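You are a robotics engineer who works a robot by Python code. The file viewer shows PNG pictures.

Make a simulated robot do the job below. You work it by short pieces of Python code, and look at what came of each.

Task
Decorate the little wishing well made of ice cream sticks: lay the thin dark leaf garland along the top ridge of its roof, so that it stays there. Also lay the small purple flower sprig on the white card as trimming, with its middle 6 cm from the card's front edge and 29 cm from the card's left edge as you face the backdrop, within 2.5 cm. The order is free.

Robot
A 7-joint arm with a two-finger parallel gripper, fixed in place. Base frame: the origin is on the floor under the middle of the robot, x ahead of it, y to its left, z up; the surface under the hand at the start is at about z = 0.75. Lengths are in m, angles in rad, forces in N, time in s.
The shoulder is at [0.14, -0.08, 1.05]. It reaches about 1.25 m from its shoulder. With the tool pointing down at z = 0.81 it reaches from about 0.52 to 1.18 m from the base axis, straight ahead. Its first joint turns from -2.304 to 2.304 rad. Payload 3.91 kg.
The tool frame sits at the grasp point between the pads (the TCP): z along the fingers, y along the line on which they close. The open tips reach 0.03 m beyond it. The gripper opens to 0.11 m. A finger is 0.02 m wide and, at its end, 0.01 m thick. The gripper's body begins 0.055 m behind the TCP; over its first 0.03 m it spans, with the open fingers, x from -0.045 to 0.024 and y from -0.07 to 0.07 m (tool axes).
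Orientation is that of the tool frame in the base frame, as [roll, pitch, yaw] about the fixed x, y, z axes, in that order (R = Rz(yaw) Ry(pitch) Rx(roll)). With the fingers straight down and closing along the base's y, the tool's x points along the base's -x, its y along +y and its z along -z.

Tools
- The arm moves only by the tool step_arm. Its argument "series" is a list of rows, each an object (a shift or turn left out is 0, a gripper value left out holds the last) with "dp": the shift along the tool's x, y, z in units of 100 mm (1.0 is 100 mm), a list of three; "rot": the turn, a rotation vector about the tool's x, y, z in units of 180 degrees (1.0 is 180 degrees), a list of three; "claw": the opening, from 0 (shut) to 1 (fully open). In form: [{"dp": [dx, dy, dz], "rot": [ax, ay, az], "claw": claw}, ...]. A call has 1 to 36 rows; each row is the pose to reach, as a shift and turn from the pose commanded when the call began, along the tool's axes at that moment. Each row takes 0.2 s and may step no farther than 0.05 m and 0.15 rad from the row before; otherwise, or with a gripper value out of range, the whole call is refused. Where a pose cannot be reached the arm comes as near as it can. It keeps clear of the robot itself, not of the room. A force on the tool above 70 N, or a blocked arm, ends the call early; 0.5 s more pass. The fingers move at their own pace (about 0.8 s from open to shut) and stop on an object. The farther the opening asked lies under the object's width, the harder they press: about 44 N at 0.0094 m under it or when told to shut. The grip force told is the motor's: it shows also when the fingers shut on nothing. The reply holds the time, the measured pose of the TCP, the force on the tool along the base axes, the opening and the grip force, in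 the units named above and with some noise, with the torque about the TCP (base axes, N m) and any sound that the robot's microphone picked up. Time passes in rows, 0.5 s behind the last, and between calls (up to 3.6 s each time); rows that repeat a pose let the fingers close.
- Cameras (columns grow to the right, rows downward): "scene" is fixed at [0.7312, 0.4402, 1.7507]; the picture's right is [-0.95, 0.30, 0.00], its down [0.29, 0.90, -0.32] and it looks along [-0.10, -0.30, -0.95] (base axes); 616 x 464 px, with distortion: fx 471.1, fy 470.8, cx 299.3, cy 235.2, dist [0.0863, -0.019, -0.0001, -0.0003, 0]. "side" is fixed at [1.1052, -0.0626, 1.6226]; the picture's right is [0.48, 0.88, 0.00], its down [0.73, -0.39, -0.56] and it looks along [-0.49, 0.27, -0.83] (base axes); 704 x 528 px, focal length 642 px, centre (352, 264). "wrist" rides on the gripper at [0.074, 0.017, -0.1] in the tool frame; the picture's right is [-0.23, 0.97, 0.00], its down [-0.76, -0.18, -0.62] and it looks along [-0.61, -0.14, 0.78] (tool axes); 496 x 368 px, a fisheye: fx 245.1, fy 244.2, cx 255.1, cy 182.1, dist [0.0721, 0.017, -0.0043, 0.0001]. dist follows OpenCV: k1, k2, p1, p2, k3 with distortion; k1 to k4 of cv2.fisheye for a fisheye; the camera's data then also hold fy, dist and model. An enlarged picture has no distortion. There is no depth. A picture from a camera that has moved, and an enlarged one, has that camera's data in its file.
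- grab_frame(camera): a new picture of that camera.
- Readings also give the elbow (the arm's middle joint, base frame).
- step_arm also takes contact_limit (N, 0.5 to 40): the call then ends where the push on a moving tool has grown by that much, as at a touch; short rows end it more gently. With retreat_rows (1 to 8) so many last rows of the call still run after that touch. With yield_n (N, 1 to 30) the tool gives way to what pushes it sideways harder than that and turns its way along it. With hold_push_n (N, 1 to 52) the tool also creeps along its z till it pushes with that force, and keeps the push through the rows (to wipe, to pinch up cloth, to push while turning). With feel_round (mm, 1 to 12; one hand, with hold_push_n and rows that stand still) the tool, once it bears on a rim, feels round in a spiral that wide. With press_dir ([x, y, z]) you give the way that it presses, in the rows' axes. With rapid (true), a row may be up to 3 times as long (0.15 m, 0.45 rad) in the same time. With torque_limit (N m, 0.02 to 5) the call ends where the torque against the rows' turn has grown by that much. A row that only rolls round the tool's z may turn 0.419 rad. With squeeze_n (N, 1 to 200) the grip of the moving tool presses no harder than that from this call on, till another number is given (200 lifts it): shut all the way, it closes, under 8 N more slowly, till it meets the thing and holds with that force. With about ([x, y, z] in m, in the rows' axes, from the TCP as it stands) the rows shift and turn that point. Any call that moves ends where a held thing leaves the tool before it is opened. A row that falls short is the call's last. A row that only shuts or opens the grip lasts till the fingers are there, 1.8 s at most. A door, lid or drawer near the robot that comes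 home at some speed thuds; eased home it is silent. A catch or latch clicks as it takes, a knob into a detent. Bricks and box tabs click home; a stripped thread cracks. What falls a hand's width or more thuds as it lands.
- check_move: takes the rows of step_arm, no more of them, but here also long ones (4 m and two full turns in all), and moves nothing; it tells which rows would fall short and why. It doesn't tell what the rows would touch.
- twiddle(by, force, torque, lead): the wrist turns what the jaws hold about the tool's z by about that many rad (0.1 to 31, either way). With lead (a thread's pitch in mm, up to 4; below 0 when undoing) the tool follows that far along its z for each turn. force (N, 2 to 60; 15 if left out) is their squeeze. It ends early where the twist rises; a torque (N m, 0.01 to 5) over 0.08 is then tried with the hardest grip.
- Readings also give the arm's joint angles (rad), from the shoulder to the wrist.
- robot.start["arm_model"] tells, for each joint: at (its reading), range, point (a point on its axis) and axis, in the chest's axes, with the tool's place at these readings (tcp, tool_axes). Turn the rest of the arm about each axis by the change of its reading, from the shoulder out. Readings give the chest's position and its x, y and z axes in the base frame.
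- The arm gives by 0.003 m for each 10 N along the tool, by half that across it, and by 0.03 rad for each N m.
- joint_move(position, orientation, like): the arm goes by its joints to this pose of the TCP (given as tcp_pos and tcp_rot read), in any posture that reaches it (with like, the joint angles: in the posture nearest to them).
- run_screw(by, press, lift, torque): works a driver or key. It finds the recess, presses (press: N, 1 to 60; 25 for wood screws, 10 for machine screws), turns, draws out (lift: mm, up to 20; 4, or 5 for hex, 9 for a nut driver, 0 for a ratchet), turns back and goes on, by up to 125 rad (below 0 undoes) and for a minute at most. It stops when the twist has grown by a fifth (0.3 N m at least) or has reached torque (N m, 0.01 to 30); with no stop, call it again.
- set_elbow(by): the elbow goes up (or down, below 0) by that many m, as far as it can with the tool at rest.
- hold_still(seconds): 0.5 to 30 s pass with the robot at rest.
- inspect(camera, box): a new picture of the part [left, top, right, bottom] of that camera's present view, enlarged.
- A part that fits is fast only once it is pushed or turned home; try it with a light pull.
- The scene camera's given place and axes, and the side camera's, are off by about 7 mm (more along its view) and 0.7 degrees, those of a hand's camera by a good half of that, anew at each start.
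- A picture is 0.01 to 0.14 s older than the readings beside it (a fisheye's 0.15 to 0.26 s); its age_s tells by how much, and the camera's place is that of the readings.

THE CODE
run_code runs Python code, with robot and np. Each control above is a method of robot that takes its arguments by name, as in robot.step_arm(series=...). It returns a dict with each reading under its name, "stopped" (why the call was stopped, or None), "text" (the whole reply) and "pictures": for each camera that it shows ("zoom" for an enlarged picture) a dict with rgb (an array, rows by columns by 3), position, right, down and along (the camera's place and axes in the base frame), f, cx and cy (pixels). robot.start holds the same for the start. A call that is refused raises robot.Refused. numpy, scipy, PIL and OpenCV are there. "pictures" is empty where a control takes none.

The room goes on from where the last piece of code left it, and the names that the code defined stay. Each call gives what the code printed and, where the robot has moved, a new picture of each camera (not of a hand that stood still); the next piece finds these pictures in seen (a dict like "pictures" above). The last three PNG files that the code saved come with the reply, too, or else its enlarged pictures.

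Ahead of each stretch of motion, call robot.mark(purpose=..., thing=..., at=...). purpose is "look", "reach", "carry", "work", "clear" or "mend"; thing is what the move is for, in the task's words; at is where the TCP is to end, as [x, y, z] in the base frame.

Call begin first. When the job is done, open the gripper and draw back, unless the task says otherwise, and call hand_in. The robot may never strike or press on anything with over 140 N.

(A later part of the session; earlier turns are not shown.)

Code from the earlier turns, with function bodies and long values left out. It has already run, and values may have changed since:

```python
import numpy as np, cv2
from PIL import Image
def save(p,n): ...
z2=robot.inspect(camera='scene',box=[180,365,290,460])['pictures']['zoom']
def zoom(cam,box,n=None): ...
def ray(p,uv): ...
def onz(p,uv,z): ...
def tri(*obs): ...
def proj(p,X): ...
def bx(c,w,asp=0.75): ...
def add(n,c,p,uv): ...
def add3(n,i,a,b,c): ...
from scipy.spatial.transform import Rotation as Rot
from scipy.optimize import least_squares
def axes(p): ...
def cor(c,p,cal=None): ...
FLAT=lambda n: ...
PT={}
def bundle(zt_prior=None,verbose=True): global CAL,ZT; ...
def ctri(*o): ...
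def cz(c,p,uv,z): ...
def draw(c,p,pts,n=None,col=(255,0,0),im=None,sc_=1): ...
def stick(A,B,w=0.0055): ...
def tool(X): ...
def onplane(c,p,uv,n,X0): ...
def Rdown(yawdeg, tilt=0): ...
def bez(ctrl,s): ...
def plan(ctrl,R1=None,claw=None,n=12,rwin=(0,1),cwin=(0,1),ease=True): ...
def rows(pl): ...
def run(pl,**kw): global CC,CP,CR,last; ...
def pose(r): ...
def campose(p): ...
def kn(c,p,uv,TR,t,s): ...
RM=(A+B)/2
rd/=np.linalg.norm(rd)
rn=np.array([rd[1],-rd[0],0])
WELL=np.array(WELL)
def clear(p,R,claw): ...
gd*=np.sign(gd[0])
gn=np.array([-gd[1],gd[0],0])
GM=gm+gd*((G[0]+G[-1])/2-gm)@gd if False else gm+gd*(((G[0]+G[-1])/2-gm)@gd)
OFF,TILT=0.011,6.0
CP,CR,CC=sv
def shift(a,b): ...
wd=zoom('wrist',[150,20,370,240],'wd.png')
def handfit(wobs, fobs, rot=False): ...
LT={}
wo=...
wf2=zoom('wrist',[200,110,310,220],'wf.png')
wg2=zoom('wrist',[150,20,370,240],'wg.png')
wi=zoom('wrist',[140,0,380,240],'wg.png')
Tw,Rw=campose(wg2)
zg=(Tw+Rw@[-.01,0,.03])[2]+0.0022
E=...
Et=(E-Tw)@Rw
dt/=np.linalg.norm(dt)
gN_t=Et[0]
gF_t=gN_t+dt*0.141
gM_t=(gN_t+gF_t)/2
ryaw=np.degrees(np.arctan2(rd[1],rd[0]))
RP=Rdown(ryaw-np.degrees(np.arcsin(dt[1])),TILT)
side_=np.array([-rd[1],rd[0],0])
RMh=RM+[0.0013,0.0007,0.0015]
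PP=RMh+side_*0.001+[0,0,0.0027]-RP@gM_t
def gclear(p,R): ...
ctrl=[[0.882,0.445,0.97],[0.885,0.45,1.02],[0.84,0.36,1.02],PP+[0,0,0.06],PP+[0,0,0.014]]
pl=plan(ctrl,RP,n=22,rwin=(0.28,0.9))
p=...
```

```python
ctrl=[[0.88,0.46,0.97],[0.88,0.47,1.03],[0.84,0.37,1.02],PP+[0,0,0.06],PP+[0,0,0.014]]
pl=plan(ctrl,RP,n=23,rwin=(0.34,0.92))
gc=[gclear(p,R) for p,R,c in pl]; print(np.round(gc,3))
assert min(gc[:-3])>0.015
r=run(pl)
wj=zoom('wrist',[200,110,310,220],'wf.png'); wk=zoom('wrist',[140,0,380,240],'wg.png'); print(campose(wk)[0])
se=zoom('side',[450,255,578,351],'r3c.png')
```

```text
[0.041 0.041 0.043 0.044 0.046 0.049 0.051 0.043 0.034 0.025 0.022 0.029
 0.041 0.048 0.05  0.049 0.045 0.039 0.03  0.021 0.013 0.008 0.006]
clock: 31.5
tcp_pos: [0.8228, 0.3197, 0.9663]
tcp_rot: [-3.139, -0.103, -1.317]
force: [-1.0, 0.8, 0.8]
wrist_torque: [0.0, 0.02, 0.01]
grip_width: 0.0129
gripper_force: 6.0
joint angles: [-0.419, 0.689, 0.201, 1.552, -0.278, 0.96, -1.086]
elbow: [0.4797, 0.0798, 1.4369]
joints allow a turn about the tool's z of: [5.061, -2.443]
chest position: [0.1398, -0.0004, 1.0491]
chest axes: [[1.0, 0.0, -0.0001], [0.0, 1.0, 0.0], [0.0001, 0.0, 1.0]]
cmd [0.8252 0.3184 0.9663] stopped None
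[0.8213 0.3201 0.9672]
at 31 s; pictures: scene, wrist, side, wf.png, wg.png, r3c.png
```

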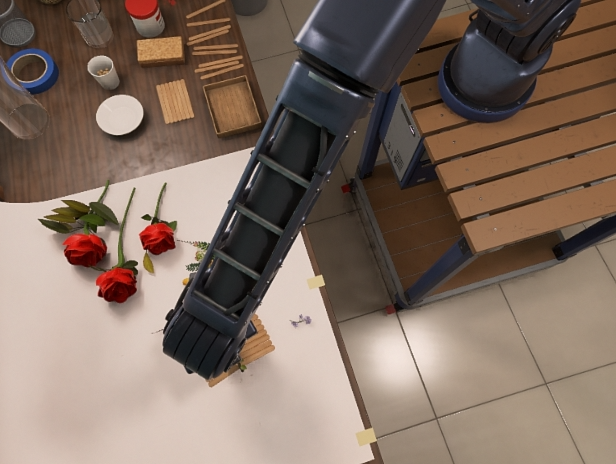

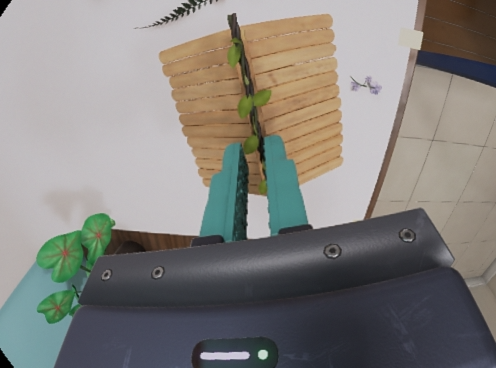

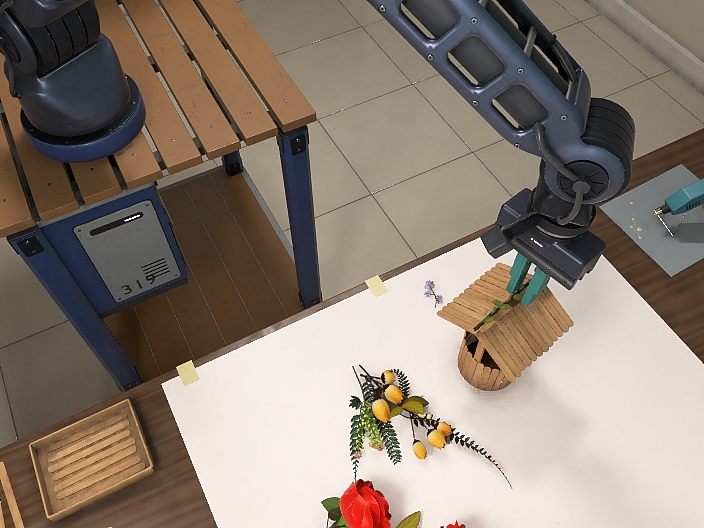

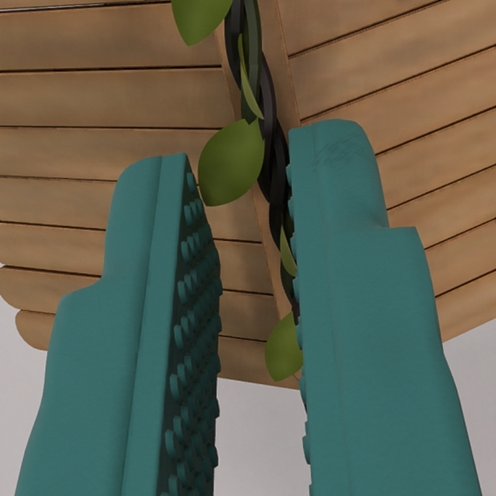

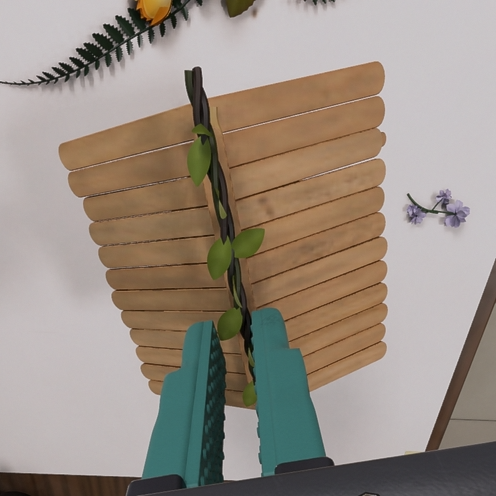

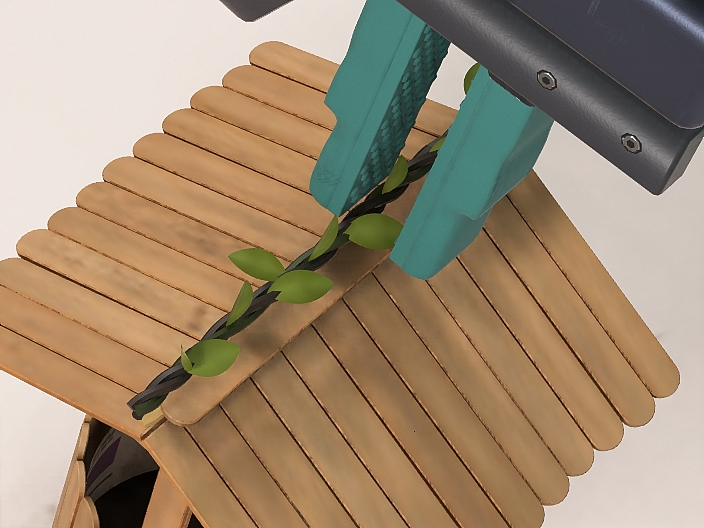

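```python
wl=zoom('wrist',[195,5,285,95],'wl.png'); wm=zoom('wrist',[210,70,300,160])
Image.fromarray(np.hstack([wl['rgb'],wm['rgb']])).save('wl.png')
cf=zoom('scene',[200,335,280,395],'cf.png'); sf=zoom('side',[462,270,558,342],'sf.png')
```

```text
at 31 s; pictures: wl.png, cf.png, sf.png
```

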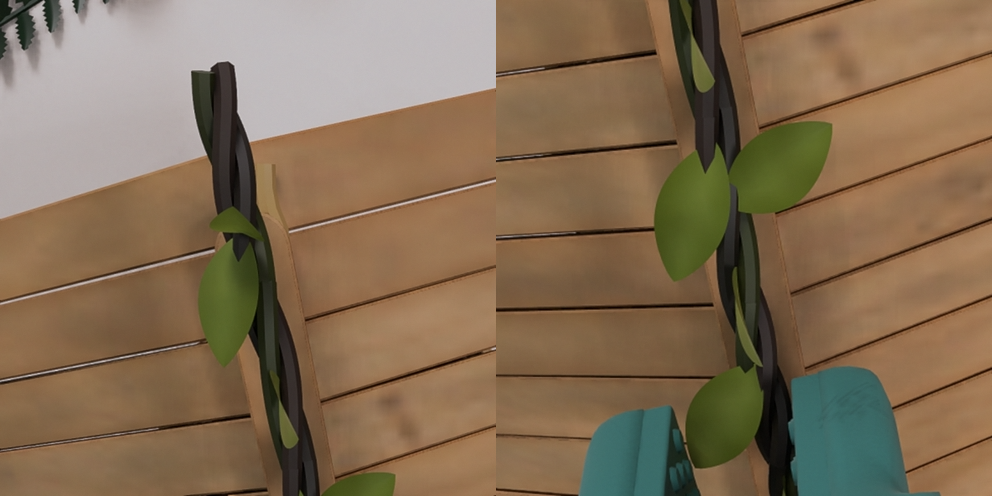

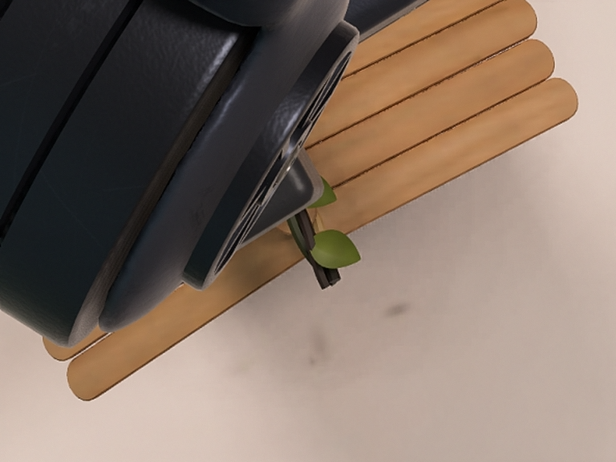

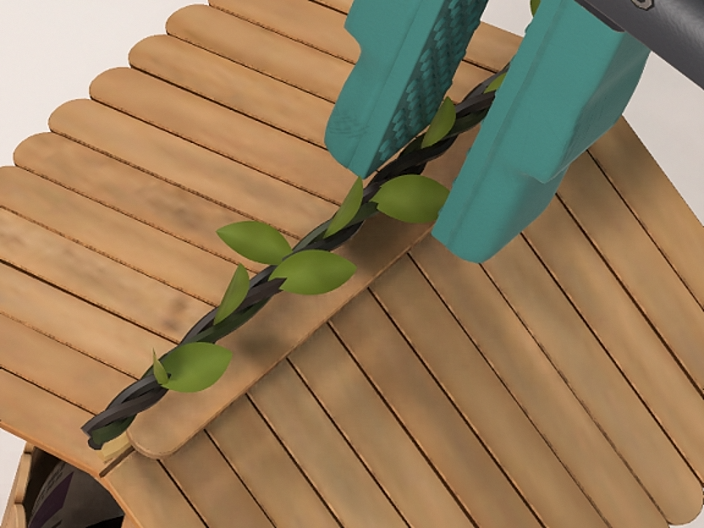

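```python
def wray(p,uv,TR):
    T,R=campose(p); o,d=ray(cor('wrist',p),uv); return TR[0]+TR[1]@(R.T@(o-T)),TR[1]@(R.T@d)
def trir(R):
    A_=sum(np.eye(3)-np.outer(d,d) for o,d in R); b=sum((np.eye(3)-np.outer(d,d))@o for o,d in R); X=np.linalg.solve(A_,b)
    return X,[round(float(np.linalg.norm(np.cross(X-o,d))),4) for o,d in R]
TRd=handfit(wo+[(wd,(166,21),PT['gNear'])],[])
for n,a,b in (('f',(352,135),(174,153)),('g',(359,200),(251,197))):
    LT[n],e=trir([ray(cor('scene',z2),a),wray(wd,b,TRd)]); print(n,LT[n],e)
GB=np.array([gd,gn,[0,0,1]]).T
GMOD={n:GB.T@(X-GM) for n,X in LT.items()}; GMOD['N']=GB.T@(PT['gNear']-GM); GMOD['F']=GB.T@(PT['gFar']-GM)
for n,v in GMOD.items(): print(n,v*1000)
RB=np.array([rd,side_,[0,0,1]]).T
def rid(X): return RB.T@(X-RM)
def jointfit(edges,wpts,wg,fg,x0=None):
    T,R=campose(edges[0][0]); I=(np.zeros(3),np.eye(3))
    ed=[(*wray(p,uv,I),s) for p,uv,s in edges]; wp=[(*wray(p,uv,I),X) for p,uv,X in wpts]; wg_=[(*wray(p,uv,I),GMOD[n]) for p,uv,n in wg]
    fg_=[(*ray(cor(c,p),uv),GMOD[n]) for c,p,uv,n in fg]
    def gp(x): return RM+RB@x[6:9],RB@Rot.from_rotvec(x[9:12]).as_matrix()
    def f(x,rep=False):
        T2=T+x[:3];R2=Rot.from_rotvec(x[3:6]).as_matrix()@R; Gt,Gr=gp(x)
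        r1=[]
        for o,d,s in ed:
            n=np.cross(R2@d,rd); n/=np.linalg.norm(n); r1.append(n@(RM+side_*s*x[12]-(T2+R2@o)))
        r2_=[np.cross(R2.T@(X-T2)-o,d) for o,d,X in wp]
        r3_=[np.cross(R2.T@(Gt+Gr@m-T2)-o,d) for o,d,m in wg_]+[np.cross(Gt+Gr@m-o,d) for o,d,m in fg_]
        if rep: print('edges',np.round(np.array(r1)*1e3,1),'\npts',np.round(np.linalg.norm(r2_,axis=1)*1e3,1),'\ngar',np.round(np.linalg.norm(r3_,axis=1)*1e3,1))
        return np.r_[np.array(r1)/0.0002,np.ravel(r2_)/0.0007,np.ravel(r3_)/0.0003,x[:3]/0.004,x[3:6]/0.004,(x[12]-0.005)/0.0003]
    s=least_squares(f,np.r_[np.zeros(8),0.01,0,0,0,0.005],loss='soft_l1'); f(s.x,True); x=s.x
    print('hand d',x[:6],'halfwidth',x[12]); print('garland mid (along, side, up) mm',x[6:9]*1e3,'rot deg',np.degrees(x[9:12]))
    Gt,Gr=gp(x); print('ends',rid(Gt+Gr@[-.057,0,0])*1e3,rid(Gt+Gr@[.057,0,0])*1e3)
    T2=T+x[:3];R2=Rot.from_rotvec(x[3:6]).as_matrix()@R; print('low finger corner',rid(T2+R2@[-.01,0,.03])*1e3)
    return x,(T2,R2)
edges=[(wl,uv,1) for uv in ((291,240),(307,320),(322,402),(336,476))]+[(wm,(a-496,b),1) for a,b in ((741,33),(759,125),(791,293),(805,370))]+[(wl,uv,-1) for uv in ((249,415),(261,490))]+[(wm,(a-496,b),-1) for a,b in ((656,50),(677,143),(713,306))]+[(wj,(264,242),-1),(wj,(277,322),-1)]
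wpts=[(wk,(384,76),PT['eFR']),(wk,(386,349),PT['eFL']),(wk,(59,157),PT['eBR']),(wk,(149,386),PT['eBL'])]
WG=[(wl,(222,367),'f'),(wm,(831-496,123),'g'),(wm,(675-496,281),'a'),(wm,(697-496,468),'b'),(wj,(275,382),'c'),(wl,(213,68),'N')]
fg=[('side',sf,(232,351),'f'),('side',sf,(217,231),'g'),('side',sf,(357,269),'a'),('side',sf,(90,437),'N'),('scene',cf,(360,262),'e'),('scene',cf,(331,284),'F')]
x,TRk=jointfit(edges,wpts,WG,fg)
print('by tool model',[rid(TRk[0]+TRk[1]@t)*1e3 for t in (gN_t,gM_t,gF_t)])
```

```text
d [-0.0021 -0.0006 -0.0007 -0.0006  0.0003  0.0024] res mm [0.16 0.19 0.29 0.21 0.25 0.22]
f [0.8328 0.3975 0.7453] [0.0006, 0.0006]
g [0.8353 0.4222 0.7512] [0.0001, 0.0001]
a [-13.3786  -7.0785  -0.9609]
b [ 9.9598 -9.7707 -1.1507]
c [41.0028 -5.8441  0.2523]
d [56.0652  9.3387  2.7789]
e [69.7543  7.9795  4.6592]
f [-42.4319  -6.8555  -5.3725]
g [-26.6333  12.2993   0.4789]
N [-70.4889   0.4097  -0.9255]
F [70.7385 -0.1723 -0.3933]
edges [-0.   0.1  0.1  0.1 -0.1  0.   0.1  0.  -0.1 -0.8  0.1  0.2  0.1  0.7
 -0. ] 
pts [0.2 0.6 0.3 0.7] 
gar [0.3 0.1 0.5 0.5 0.6 0.3 4.6 0.5 0.5 0.7 0.6 0.5]
hand d [ 0.0021 -0.0014 -0.0008  0.0008 -0.0009  0.0027] halfwidth 0.005065653690960593
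garland mid (along, side, up) mm [ 0.8226  1.1127 18.046 ] rot deg [-0.8411  0.187   0.0364]
ends [-56.1771   1.0779  18.2324] [57.8223  1.1476 17.8597]
low finger corner [20.7945 -2.356  16.045 ]
by tool model [array([-69.2987,   1.2672,  18.0576]), array([ 1.2011,  1.1571, 18.1963]), array([71.7009,  1.047 , 18.3349])]
at 31 s; pictures: none, as the robot has not moved
```

```python
LT['f'],e=trir([ray(cor('side',sf),(232,351)),wray(wl,(222,367),TRk)]); 
Gt,Gr=RM+RB@x[6:9],RB@Rot.from_rotvec(x[9:12]).as_matrix(); GMOD['f']=Gr.T@(LT['f']-Gt); print(GMOD['f']*1e3,e)
X,e=trir([ray(cor('side',sf),(217,231)),wray(wm,(831-496,123),TRk)]); print(Gr.T@(X-Gt)*1e3,e)
r=run(plan([CP+[0,0,-0.0125]],n=5))
def shots():
    a=zoom('wrist',[195,5,285,95]); b=zoom('wrist',[210,70,300,160]); c=zoom('wrist',[200,110,310,220])
    Image.fromarray(np.hstack([a['rgb'],b['rgb'],c['rgb']])).save('wl.png')
    return a,b,c,zoom('scene',[200,335,280,395],'cf.png'),zoom('side',[462,270,558,342],'sf.png')
wl2,wm2,wj2,cf2,sf2=shots(); print(campose(wl2)[0])
```

```text
[-43.2433  -5.3718   2.531 ] [0.0004, 0.0004]
[-27.0127  12.4561   1.2777] [0.0002, 0.0002]
clock: 32.8
tcp_pos: [0.8241, 0.3199, 0.9532]
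tcp_rot: [-3.137, -0.103, -1.317]
force: [0.6, 0.1, -0.8]
wrist_torque: [0.01, 0.0, -0.01]
grip_width: 0.0129
gripper_force: 6.1
joint angles: [-0.421, 0.707, 0.197, 1.552, -0.281, 0.942, -1.08]
elbow: [0.4873, 0.0832, 1.4348]
joints allow a turn about the tool's z of: [5.061, -2.443]
chest position: [0.1398, -0.0004, 1.0491]
chest axes: [[1.0, 0.0, -0.0001], [0.0, 1.0, 0.0], [0.0001, 0.0, 1.0]]
cmd [0.8252 0.3184 0.9538] stopped None
[0.8231 0.3214 0.9522]
at 33 s; pictures: scene, wrist, side, wl.png, cf.png, sf.png
```

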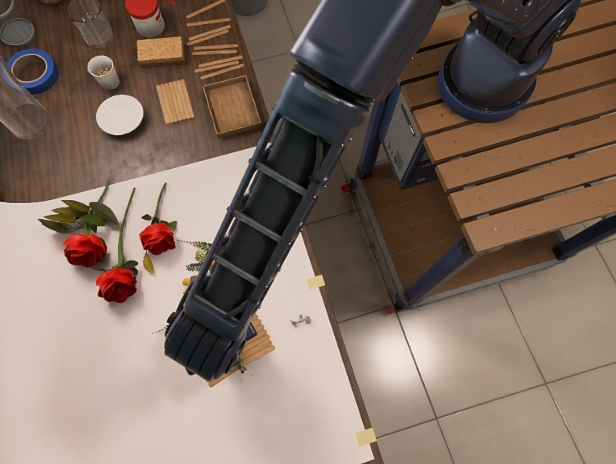

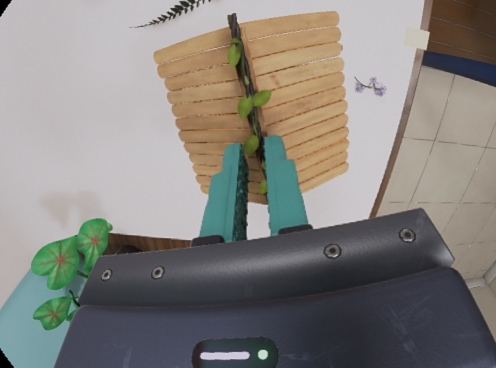

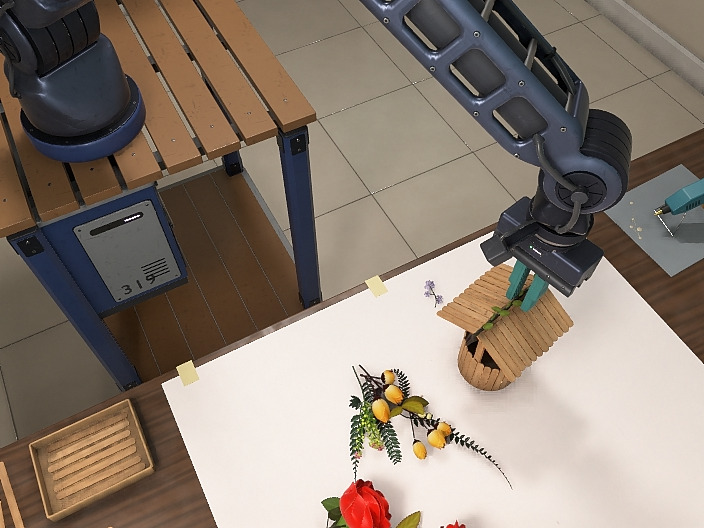

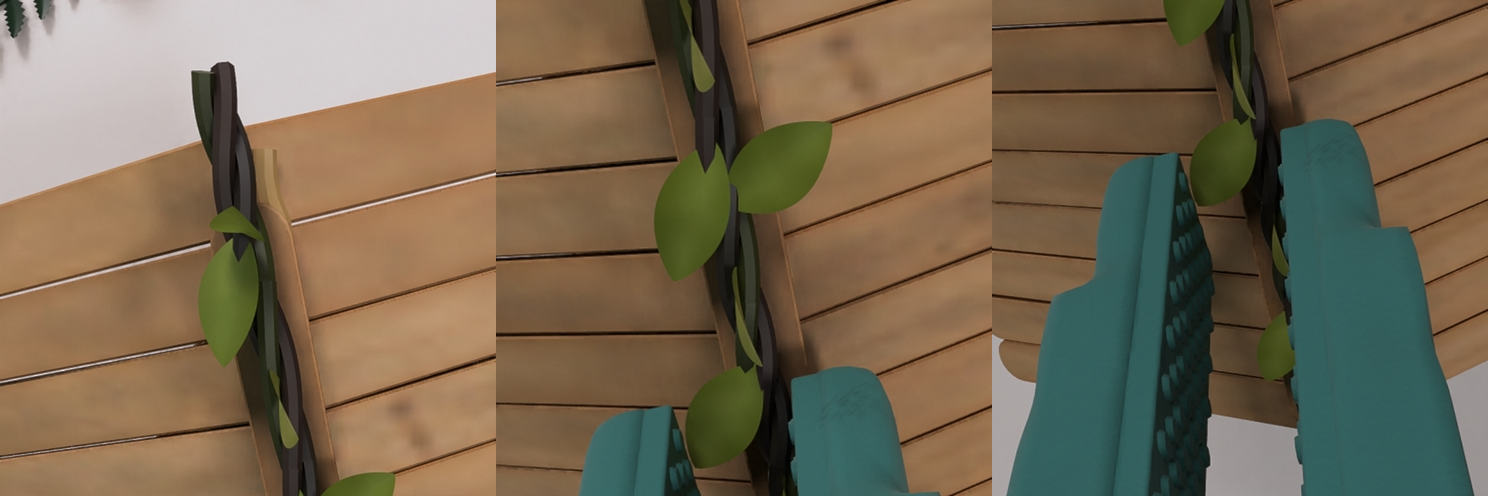

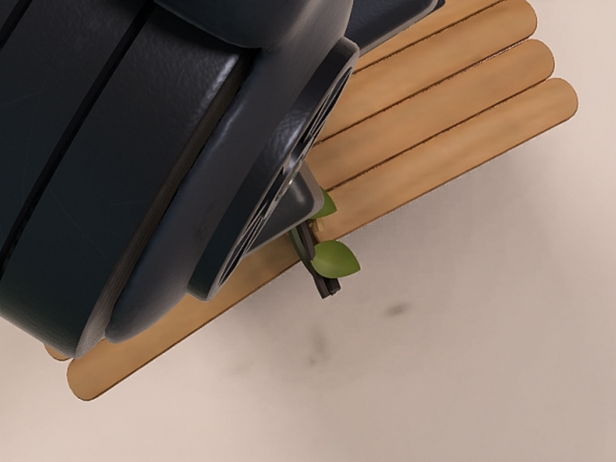

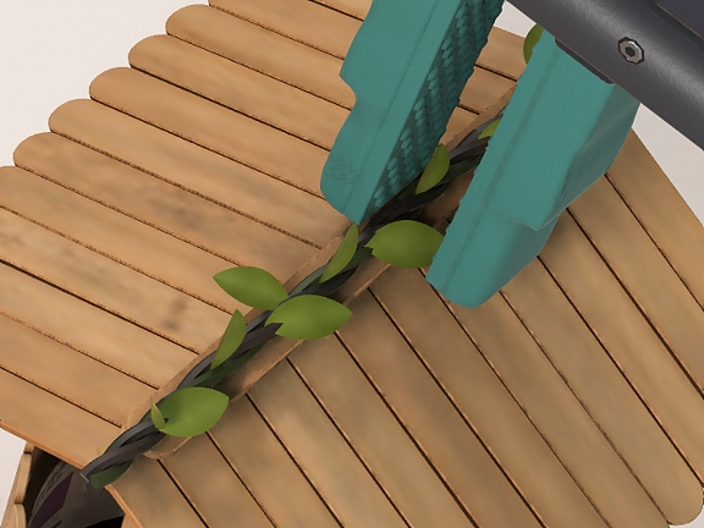

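```python
GMOD['g']=np.array([-.027,.01245,.0013])
wk2=zoom('wrist',[140,0,380,240],'wk2.png')
edges=[(wl2,uv,1) for uv in ((293,240),(310,320),(326,408),(339,476))]+[(wm2,(a-496,b),1) for a,b in ((747,45),(783,235),(801,321))]+[(wl2,(249,425),-1)]+[(wm2,(a-496,b),-1) for a,b in ((655,62),(676,160),(717,333))]+[(wj2,(1215-992,90),-1),(wj2,(1246-992,217),-1),(wj2,(1259-992,271),-1)]
WG=[(wl2,(222,367),'f'),(wm2,(831-496,123),'g'),(wm2,(675-496,281),'a'),(wm2,(697-496,468),'b'),(wj2,(275,382),'c'),(wl2,(213,68),'N')]
fg=[('side',sf2,(229,397),'f'),('side',sf2,(213,276),'g'),('side',sf2,(352,312),'a'),('side',sf2,(89,479),'N'),('scene',cf2,(360,270),'e'),('scene',cf2,(331,293),'F')]
# eave tips tracked from the last picture
def track(p0,uv,p1,guess,h=14,s=25):
    g=lambda p:cv2.cvtColor(p['rgb'],cv2.COLOR_RGB2LAB)[:,:,2]
    u,v=map(int,uv); a,b=map(int,guess); t=g(p0)[v-h:v+h+1,u-h:u+h+1]; im=g(p1)[b-s:b+s+1,a-s:a+s+1]
    m=cv2.matchTemplate(im,t,cv2.TM_CCOEFF_NORMED); _,mx,_,l=cv2.minMaxLoc(m); return (a-s+l[0]+h,b-s+l[1]+h)
wp2=[(wk2,track(wk,uv,wk2,np.array(uv)+proj(wk2,X)-proj(wk,X)),X) for _,uv,X in wpts]; print([w[1] for w in wp2])
x2,TR2=jointfit(edges,wp2,WG,fg)
print('by tool model',[rid(TR2[0]+TR2[1]@t)*1e3 for t in (gN_t,gM_t,gF_t)])
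```

```text
[(398, 68), (396, 359), (48, 156), (146, 398)]
edges [-0.1  0.1  0.   0.1 -0.1 -0.   0.2 -0.1  0.  -0.1  0.1 -0.1  0.2  0.3] 
pts [0.3 0.9 0.3 0.8] 
gar [0.2 0.2 0.2 0.2 0.3 0.2 0.1 0.2 0.1 0.1 0.2 0.3]
hand d [ 0.0015 -0.002   0.0009  0.0022  0.0025  0.0008] halfwidth 0.004956391871615498
garland mid (along, side, up) mm [ 1.4224 -0.4946  4.4302] rot deg [-1.1222 -0.1546 -0.037 ]
ends [-55.5773  -0.4593   4.2761] [58.4222 -0.5298  4.5844]
low finger corner [21.2982 -3.7033  2.7344]
by tool model [array([-68.7896,   0.1281,   4.5981]), array([ 1.7094, -0.1457,  4.8546]), array([72.2084, -0.4195,  5.1111])]
at 33 s; pictures: wk2.png
```

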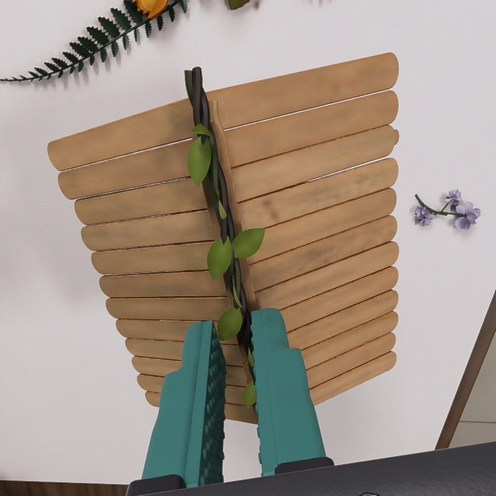

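```python
b0=CP.copy(); Rk=CR.copy()
pl=[(b0+side_*s+[0,0,-dz],Rk,0.0) for s,dz in ((0.0006,0.0007),(0.0008,0.0014),(0.0008,0.0019),(0.0008,0.0023))]
r=run(pl,contact_limit=1.5)
wl3,wm3,wj3,cf3,sf3=shots(); print(campose(wl3)[0])
```

```text
clock: 33.8
tcp_pos: [0.8251, 0.3189, 0.9531]
tcp_rot: [-3.139, -0.103, -1.317]
force: [0.1, -1.1, 0.6]
wrist_torque: [-0.02, 0.02, 0.05]
grip_width: 0.0129
gripper_force: 6.3
joint angles: [-0.419, 0.707, 0.197, 1.552, -0.281, 0.942, -1.082]
elbow: [0.4861, 0.0836, 1.4315]
joints allow a turn about the tool's z of: [5.061, -2.443]
chest position: [0.1398, -0.0004, 1.0491]
chest axes: [[1.0, 0.0, -0.0001], [0.0, 1.0, 0.0], [0.0001, 0.0, 1.0]]
stopped in row 3: the force on the tool changed by as much as was asked; the commanded pose now lies on the row's line, as far along as the tool got
cmd [0.8251 0.3189 0.9531] stopped stopped in row 3: the force on the tool changed by as much as was asked; the commanded pose now lies on the row's line, as far along as the tool got
[0.8218 0.3215 0.9527]
at 34 s; pictures: scene, wrist, side, wl.png, cf.png, sf.png
```

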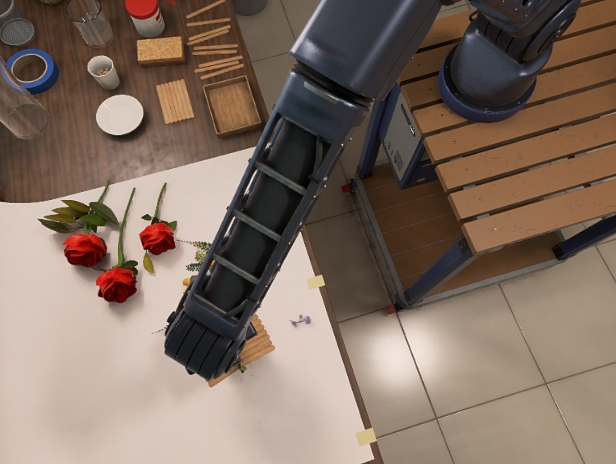

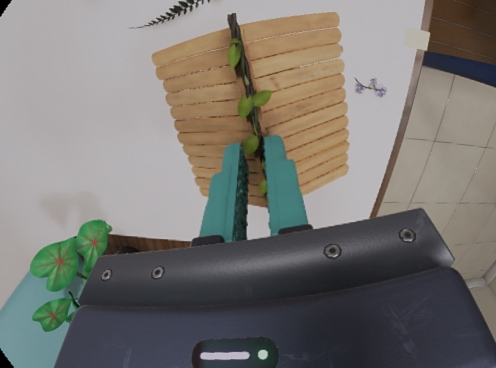

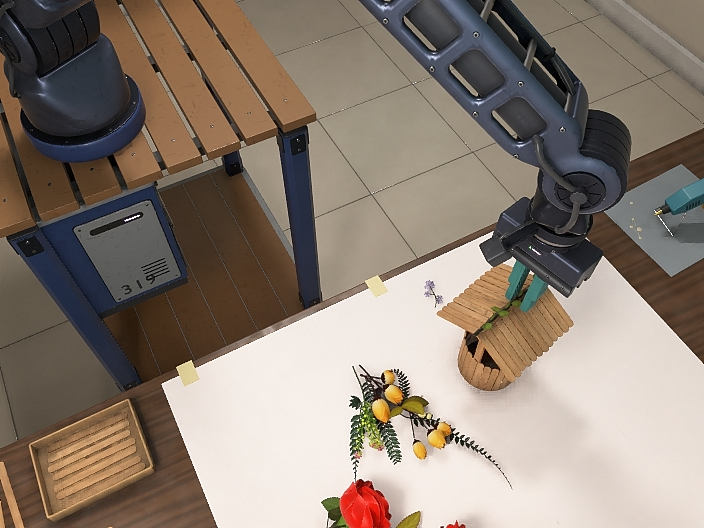

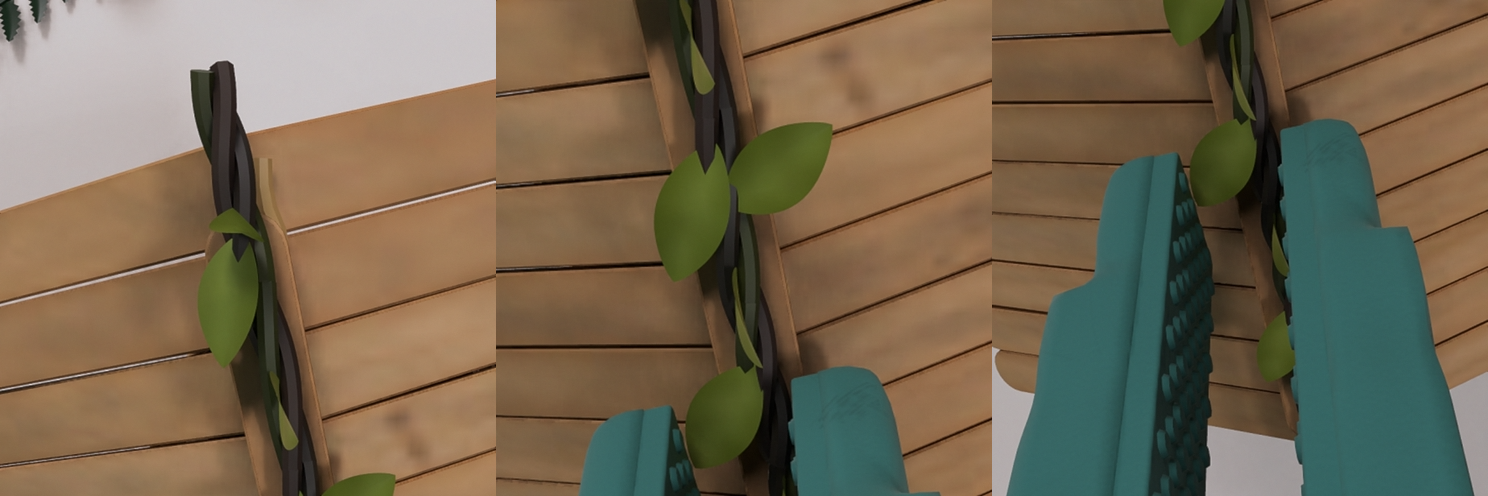

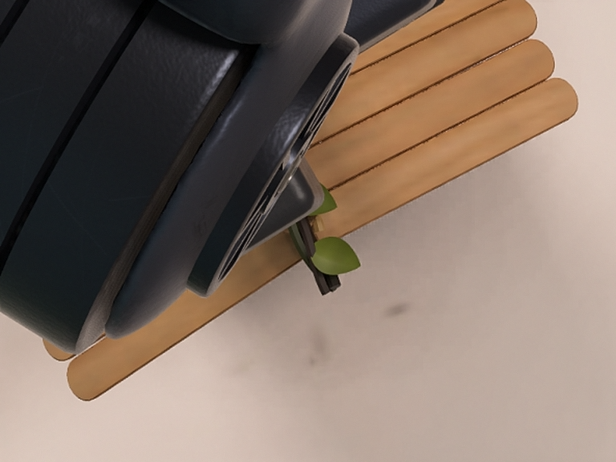

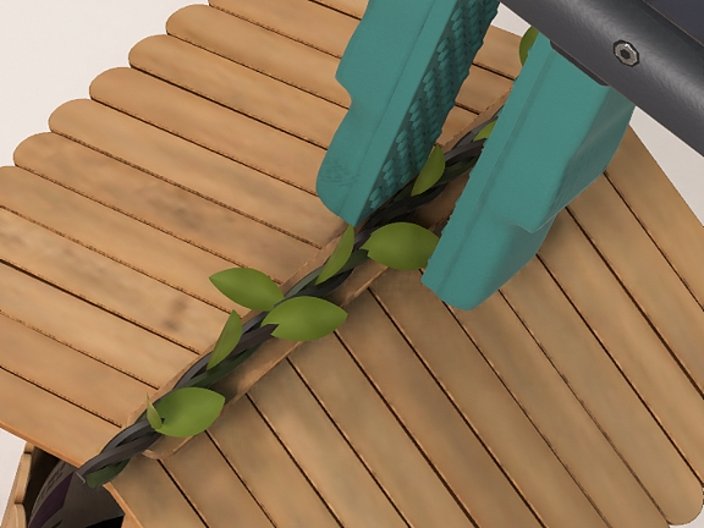

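```python
wk3=zoom('wrist',[140,0,380,240])
edges=[(wl3,uv,1) for uv in ((305,329),(321,418),(333,484))]+[(wm3,(a-496,b),1) for a,b in ((743,58),(779,249),(797,334))]+[(wl3,(244,435),-1)]+[(wm3,(a-496,b),-1) for a,b in ((649,74),(670,172),(711,346))]+[(wj3,(1212-992,102),-1),(wj3,(1242-992,229),-1),(wj3,(1255-992,283),-1)]
WG=[(wl3,(222,367),'f'),(wm3,(831-496,124),'g'),(wm3,(675-496,281),'a'),(wm3,(697-496,468),'b'),(wj3,(275,382),'c'),(wl3,(212,67),'N')]
fg=[('side',sf3,(226,398),'f'),('side',sf3,(208,277),'g'),('side',sf3,(347,314),'a'),('side',sf3,(85,477),'N'),('scene',cf3,(360,266),'e'),('scene',cf3,(331,290),'F')]
wp3=[(wk3,track(wk2,uv,wk3,uv),X) for _,uv,X in wp2]; print([w[1] for w in wp3])
x3,TR3=jointfit(edges,wp3,WG,fg)
print('by tool model',[rid(TR3[0]+TR3[1]@t)*1e3 for t in (gN_t,gM_t,gF_t)])
```

```text
[(398, 71), (396, 363), (45, 159), (145, 402)]
edges [ 0.  -0.1 -0.2 -0.  -0.   0.2 -0.1 -0.  -0.2 -0.  -0.   0.1  0.2] 
pts [0.1 0.5 0.1 0.5] 
gar [0.3 0.3 0.  0.1 0.1 0.1 0.4 0.1 0.3 0.2 0.1 0.2]
hand d [ 0.0023 -0.0028 -0.0011 -0.0005  0.0013 -0.0004] halfwidth 0.004978122980802196
garland mid (along, side, up) mm [0.7434 0.054  3.68  ] rot deg [-0.0757  0.7109 -0.1332]
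ends [-56.2521   0.187    4.3871] [57.7388 -0.079   2.9729]
low finger corner [20.6684 -3.0207  1.2599]
by tool model [array([-69.4167,   0.7828,   3.3014]), array([1.0828, 0.5274, 3.4241]), array([71.5822,  0.272 ,  3.5468])]
at 34 s; pictures: 120_zoom.png
```

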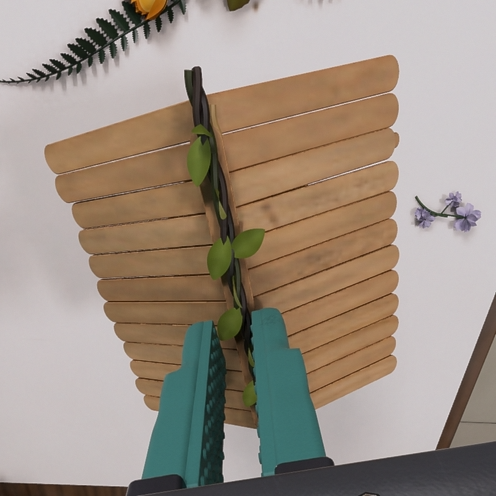

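```python
CR=Rk.copy()
UP=CP+np.array([-0.03,0,0.13])
robot.mark(purpose='clear',thing='thin dark leaf garland',at=UP.tolist())
r=run([(CP.copy(),CR.copy(),0.16),(CP.copy(),CR.copy(),0.25)])
wl4,wm4,wj4,cf4,sf4=shots(); print(campose(wl4)[0])
```

```text
clock: 34.8
tcp_pos: [0.8241, 0.3181, 0.9521]
tcp_rot: [-3.139, -0.103, -1.317]
force: [-0.8, -0.3, 1.1]
mean force: [0.01, 0.17, 0.26]
wrist_torque: [0.02, 0.01, 0.01]
grip_width: 0.0279
gripper_force: 0.0
joint angles: [-0.419, 0.705, 0.199, 1.553, -0.281, 0.942, -1.08]
elbow: [0.4859, 0.0829, 1.4327]
joints allow a turn about the tool's z of: [5.061, -2.443]
chest position: [0.1398, -0.0004, 1.0491]
chest axes: [[1.0, 0.0, -0.0001], [0.0, 1.0, 0.0], [0.0001, 0.0, 1.0]]
cmd [0.8251 0.3189 0.9531] stopped None
[0.8221 0.3216 0.9534]
at 35 s; pictures: scene, wrist, side, wl.png, cf.png, sf.png
```

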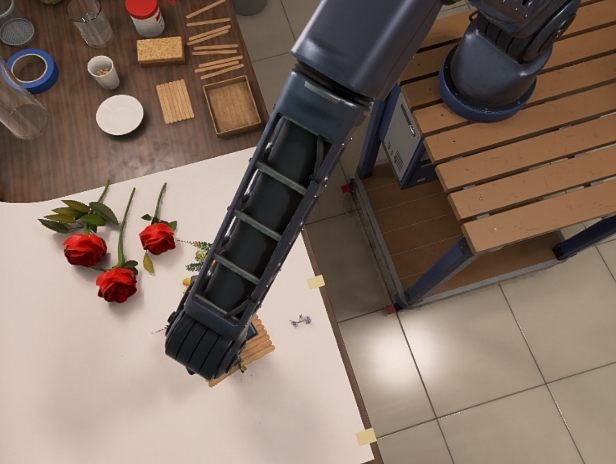

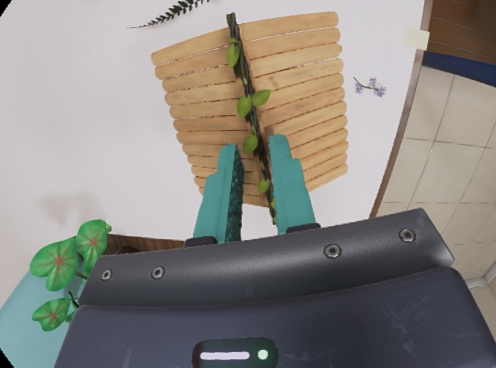

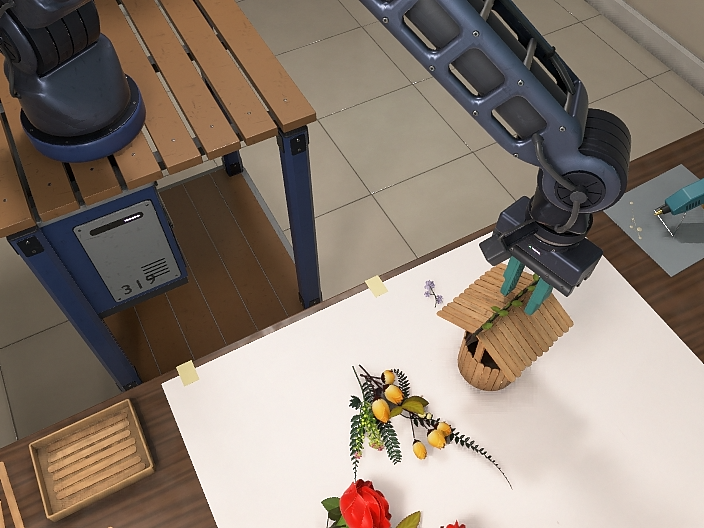

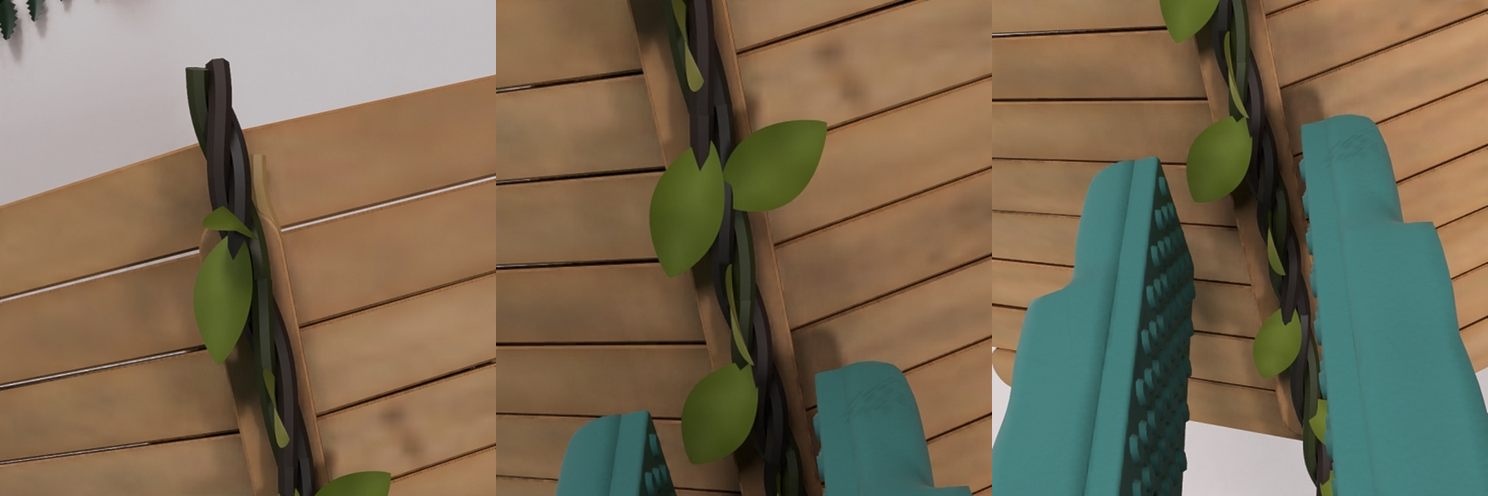

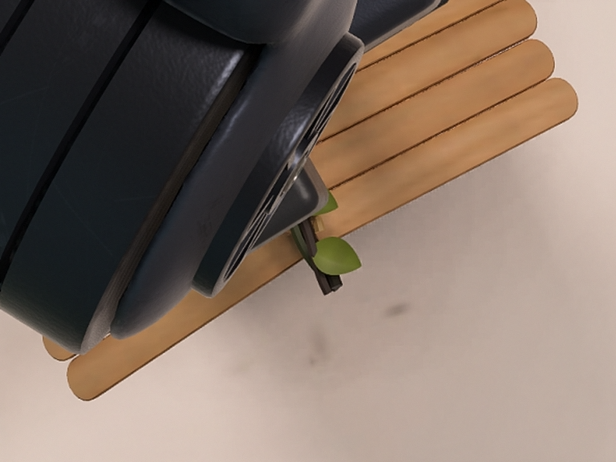

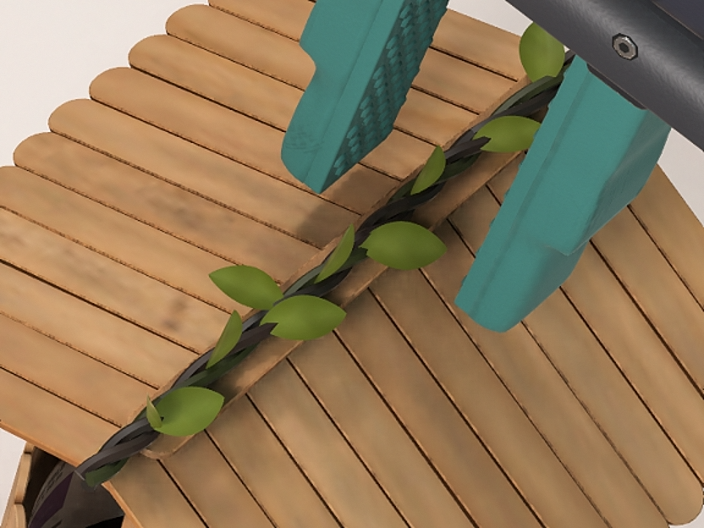

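```python
spz=zoom('scene',[265,293,337,347])
END=np.array([0.72,0.28,1.11])
robot.mark(purpose='clear',thing='thin dark leaf garland',at=END.tolist())
pl=plan([CP+[0,0,0.06],CP+[0,0,0.13],END],claw=1.0,n=11,cwin=(0.25,0.8))
r=run(pl)
sf5=zoom('side',[462,270,558,342]); fin1=zoom('side',[410,245,590,380],'fin1.png'); fin2=zoom('scene',[165,275,325,395],'fin2.png'); save(spz,'fin3.png')
```

```text
clock: 37.6
tcp_pos: [0.7176, 0.2776, 1.1118]
tcp_rot: [-3.136, -0.104, -1.315]
force: [-0.3, -0.8, -0.2]
wrist_torque: [0.01, -0.03, 0.01]
grip_width: 0.1099
gripper_force: 0.1
joint angles: [-0.386, 0.377, 0.253, 1.752, -0.218, 1.066, -1.093]
elbow: [0.356, 0.0209, 1.5374]
joints allow a turn about the tool's z of: [5.236, -2.618]
chest position: [0.1397, -0.0004, 1.0491]
chest axes: [[1.0, 0.0, 0.0], [0.0, 1.0, 0.0], [0.0, 0.0, 1.0]]
cmd [0.72 0.28 1.11] stopped None
at 38 s; pictures: scene, wrist, side, fin1.png, fin2.png, fin3.png
```

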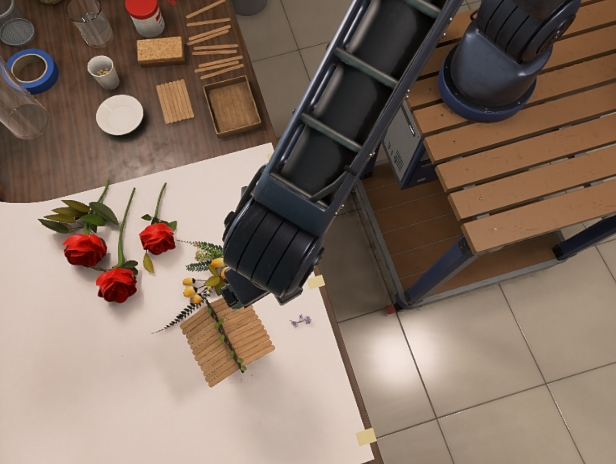

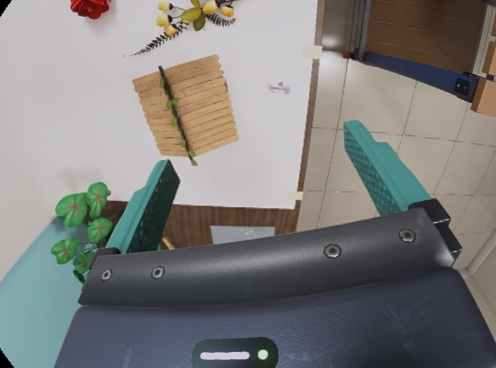

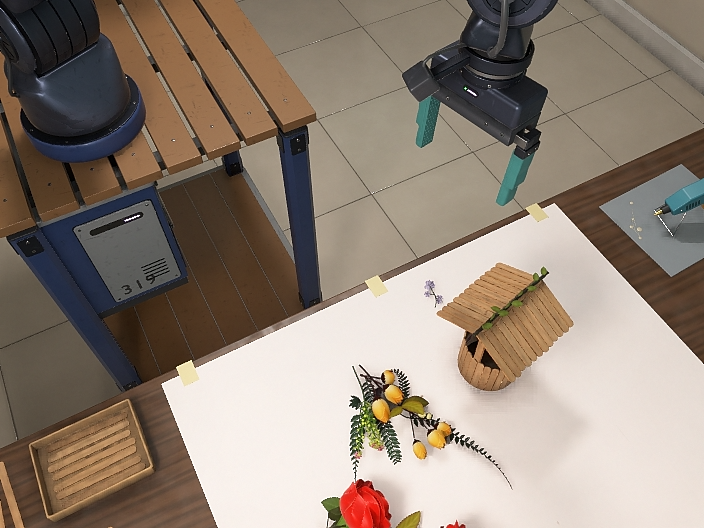

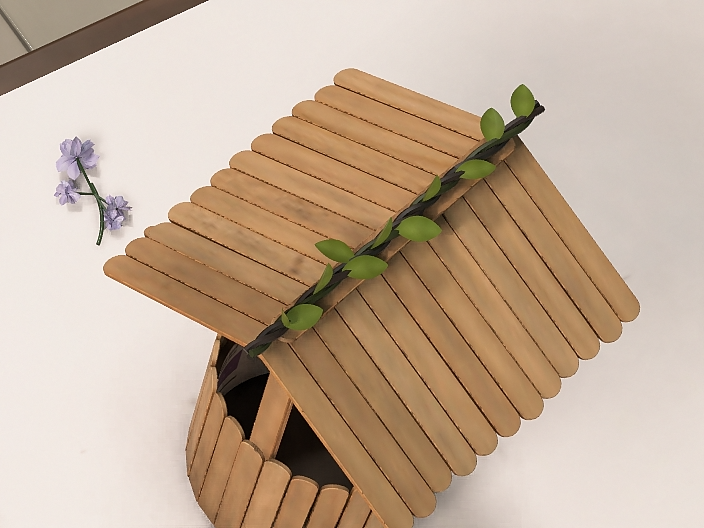

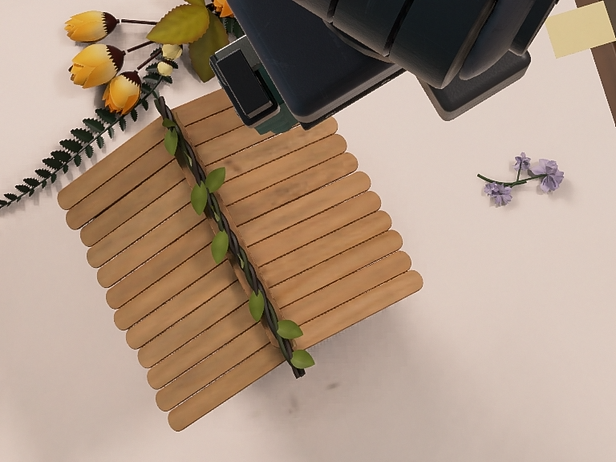

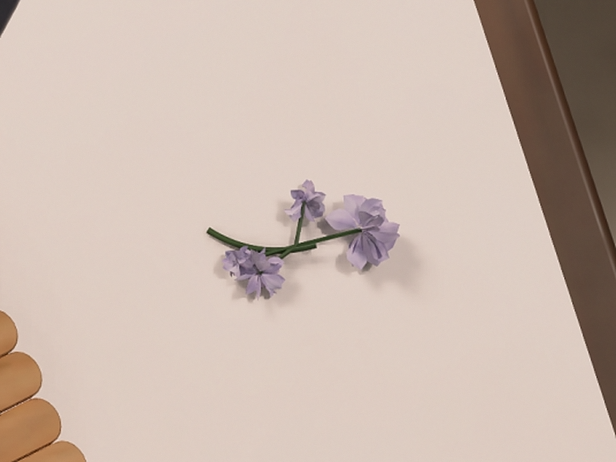

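```python
for c,p,uv in (('scene',spz,(303,240)),('side',fin1,(93,191))):
    X=cz(c,p,uv,ZT+0.004); e=(PT['cR']-PT['cL']); e/=np.linalg.norm(e); n=np.array([-e[1],e[0],0])
    print(c,'from front',(X-PT['cL'])@n,'from left',(X-PT['cL'])@e)
for uv in ((226,398),(208,277),(345,314),(445,249)): print(uv,track(sf4,uv,sf5,uv))
now=zoom('side',[462,270,558,342]); 
for uv in ((226,398),(208,277),(345,314),(445,249)): print(uv,track(sf4,uv,now,uv))
```

```text
scene from front 0.058937069123068425 from left 0.28877584906610004
side from front 0.05980793515884865 from left 0.2881843607624576
(226, 398) (226, 398)
(208, 277) (208, 277)
(345, 314) (345, 314)
(445, 249) (445, 249)
(226, 398) (226, 398)
(208, 277) (208, 277)
(345, 314) (345, 314)
(445, 249) (445, 249)
at 38 s; pictures: 134_zoom.png
```

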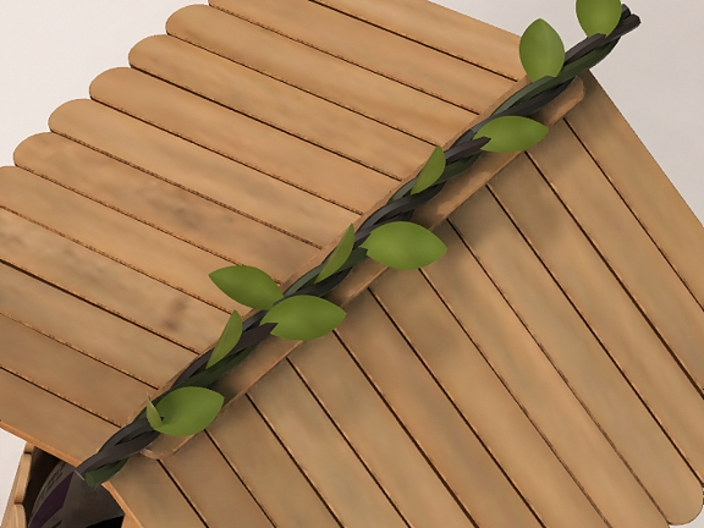

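Request:
hand_in()

```text
Handed in.
```

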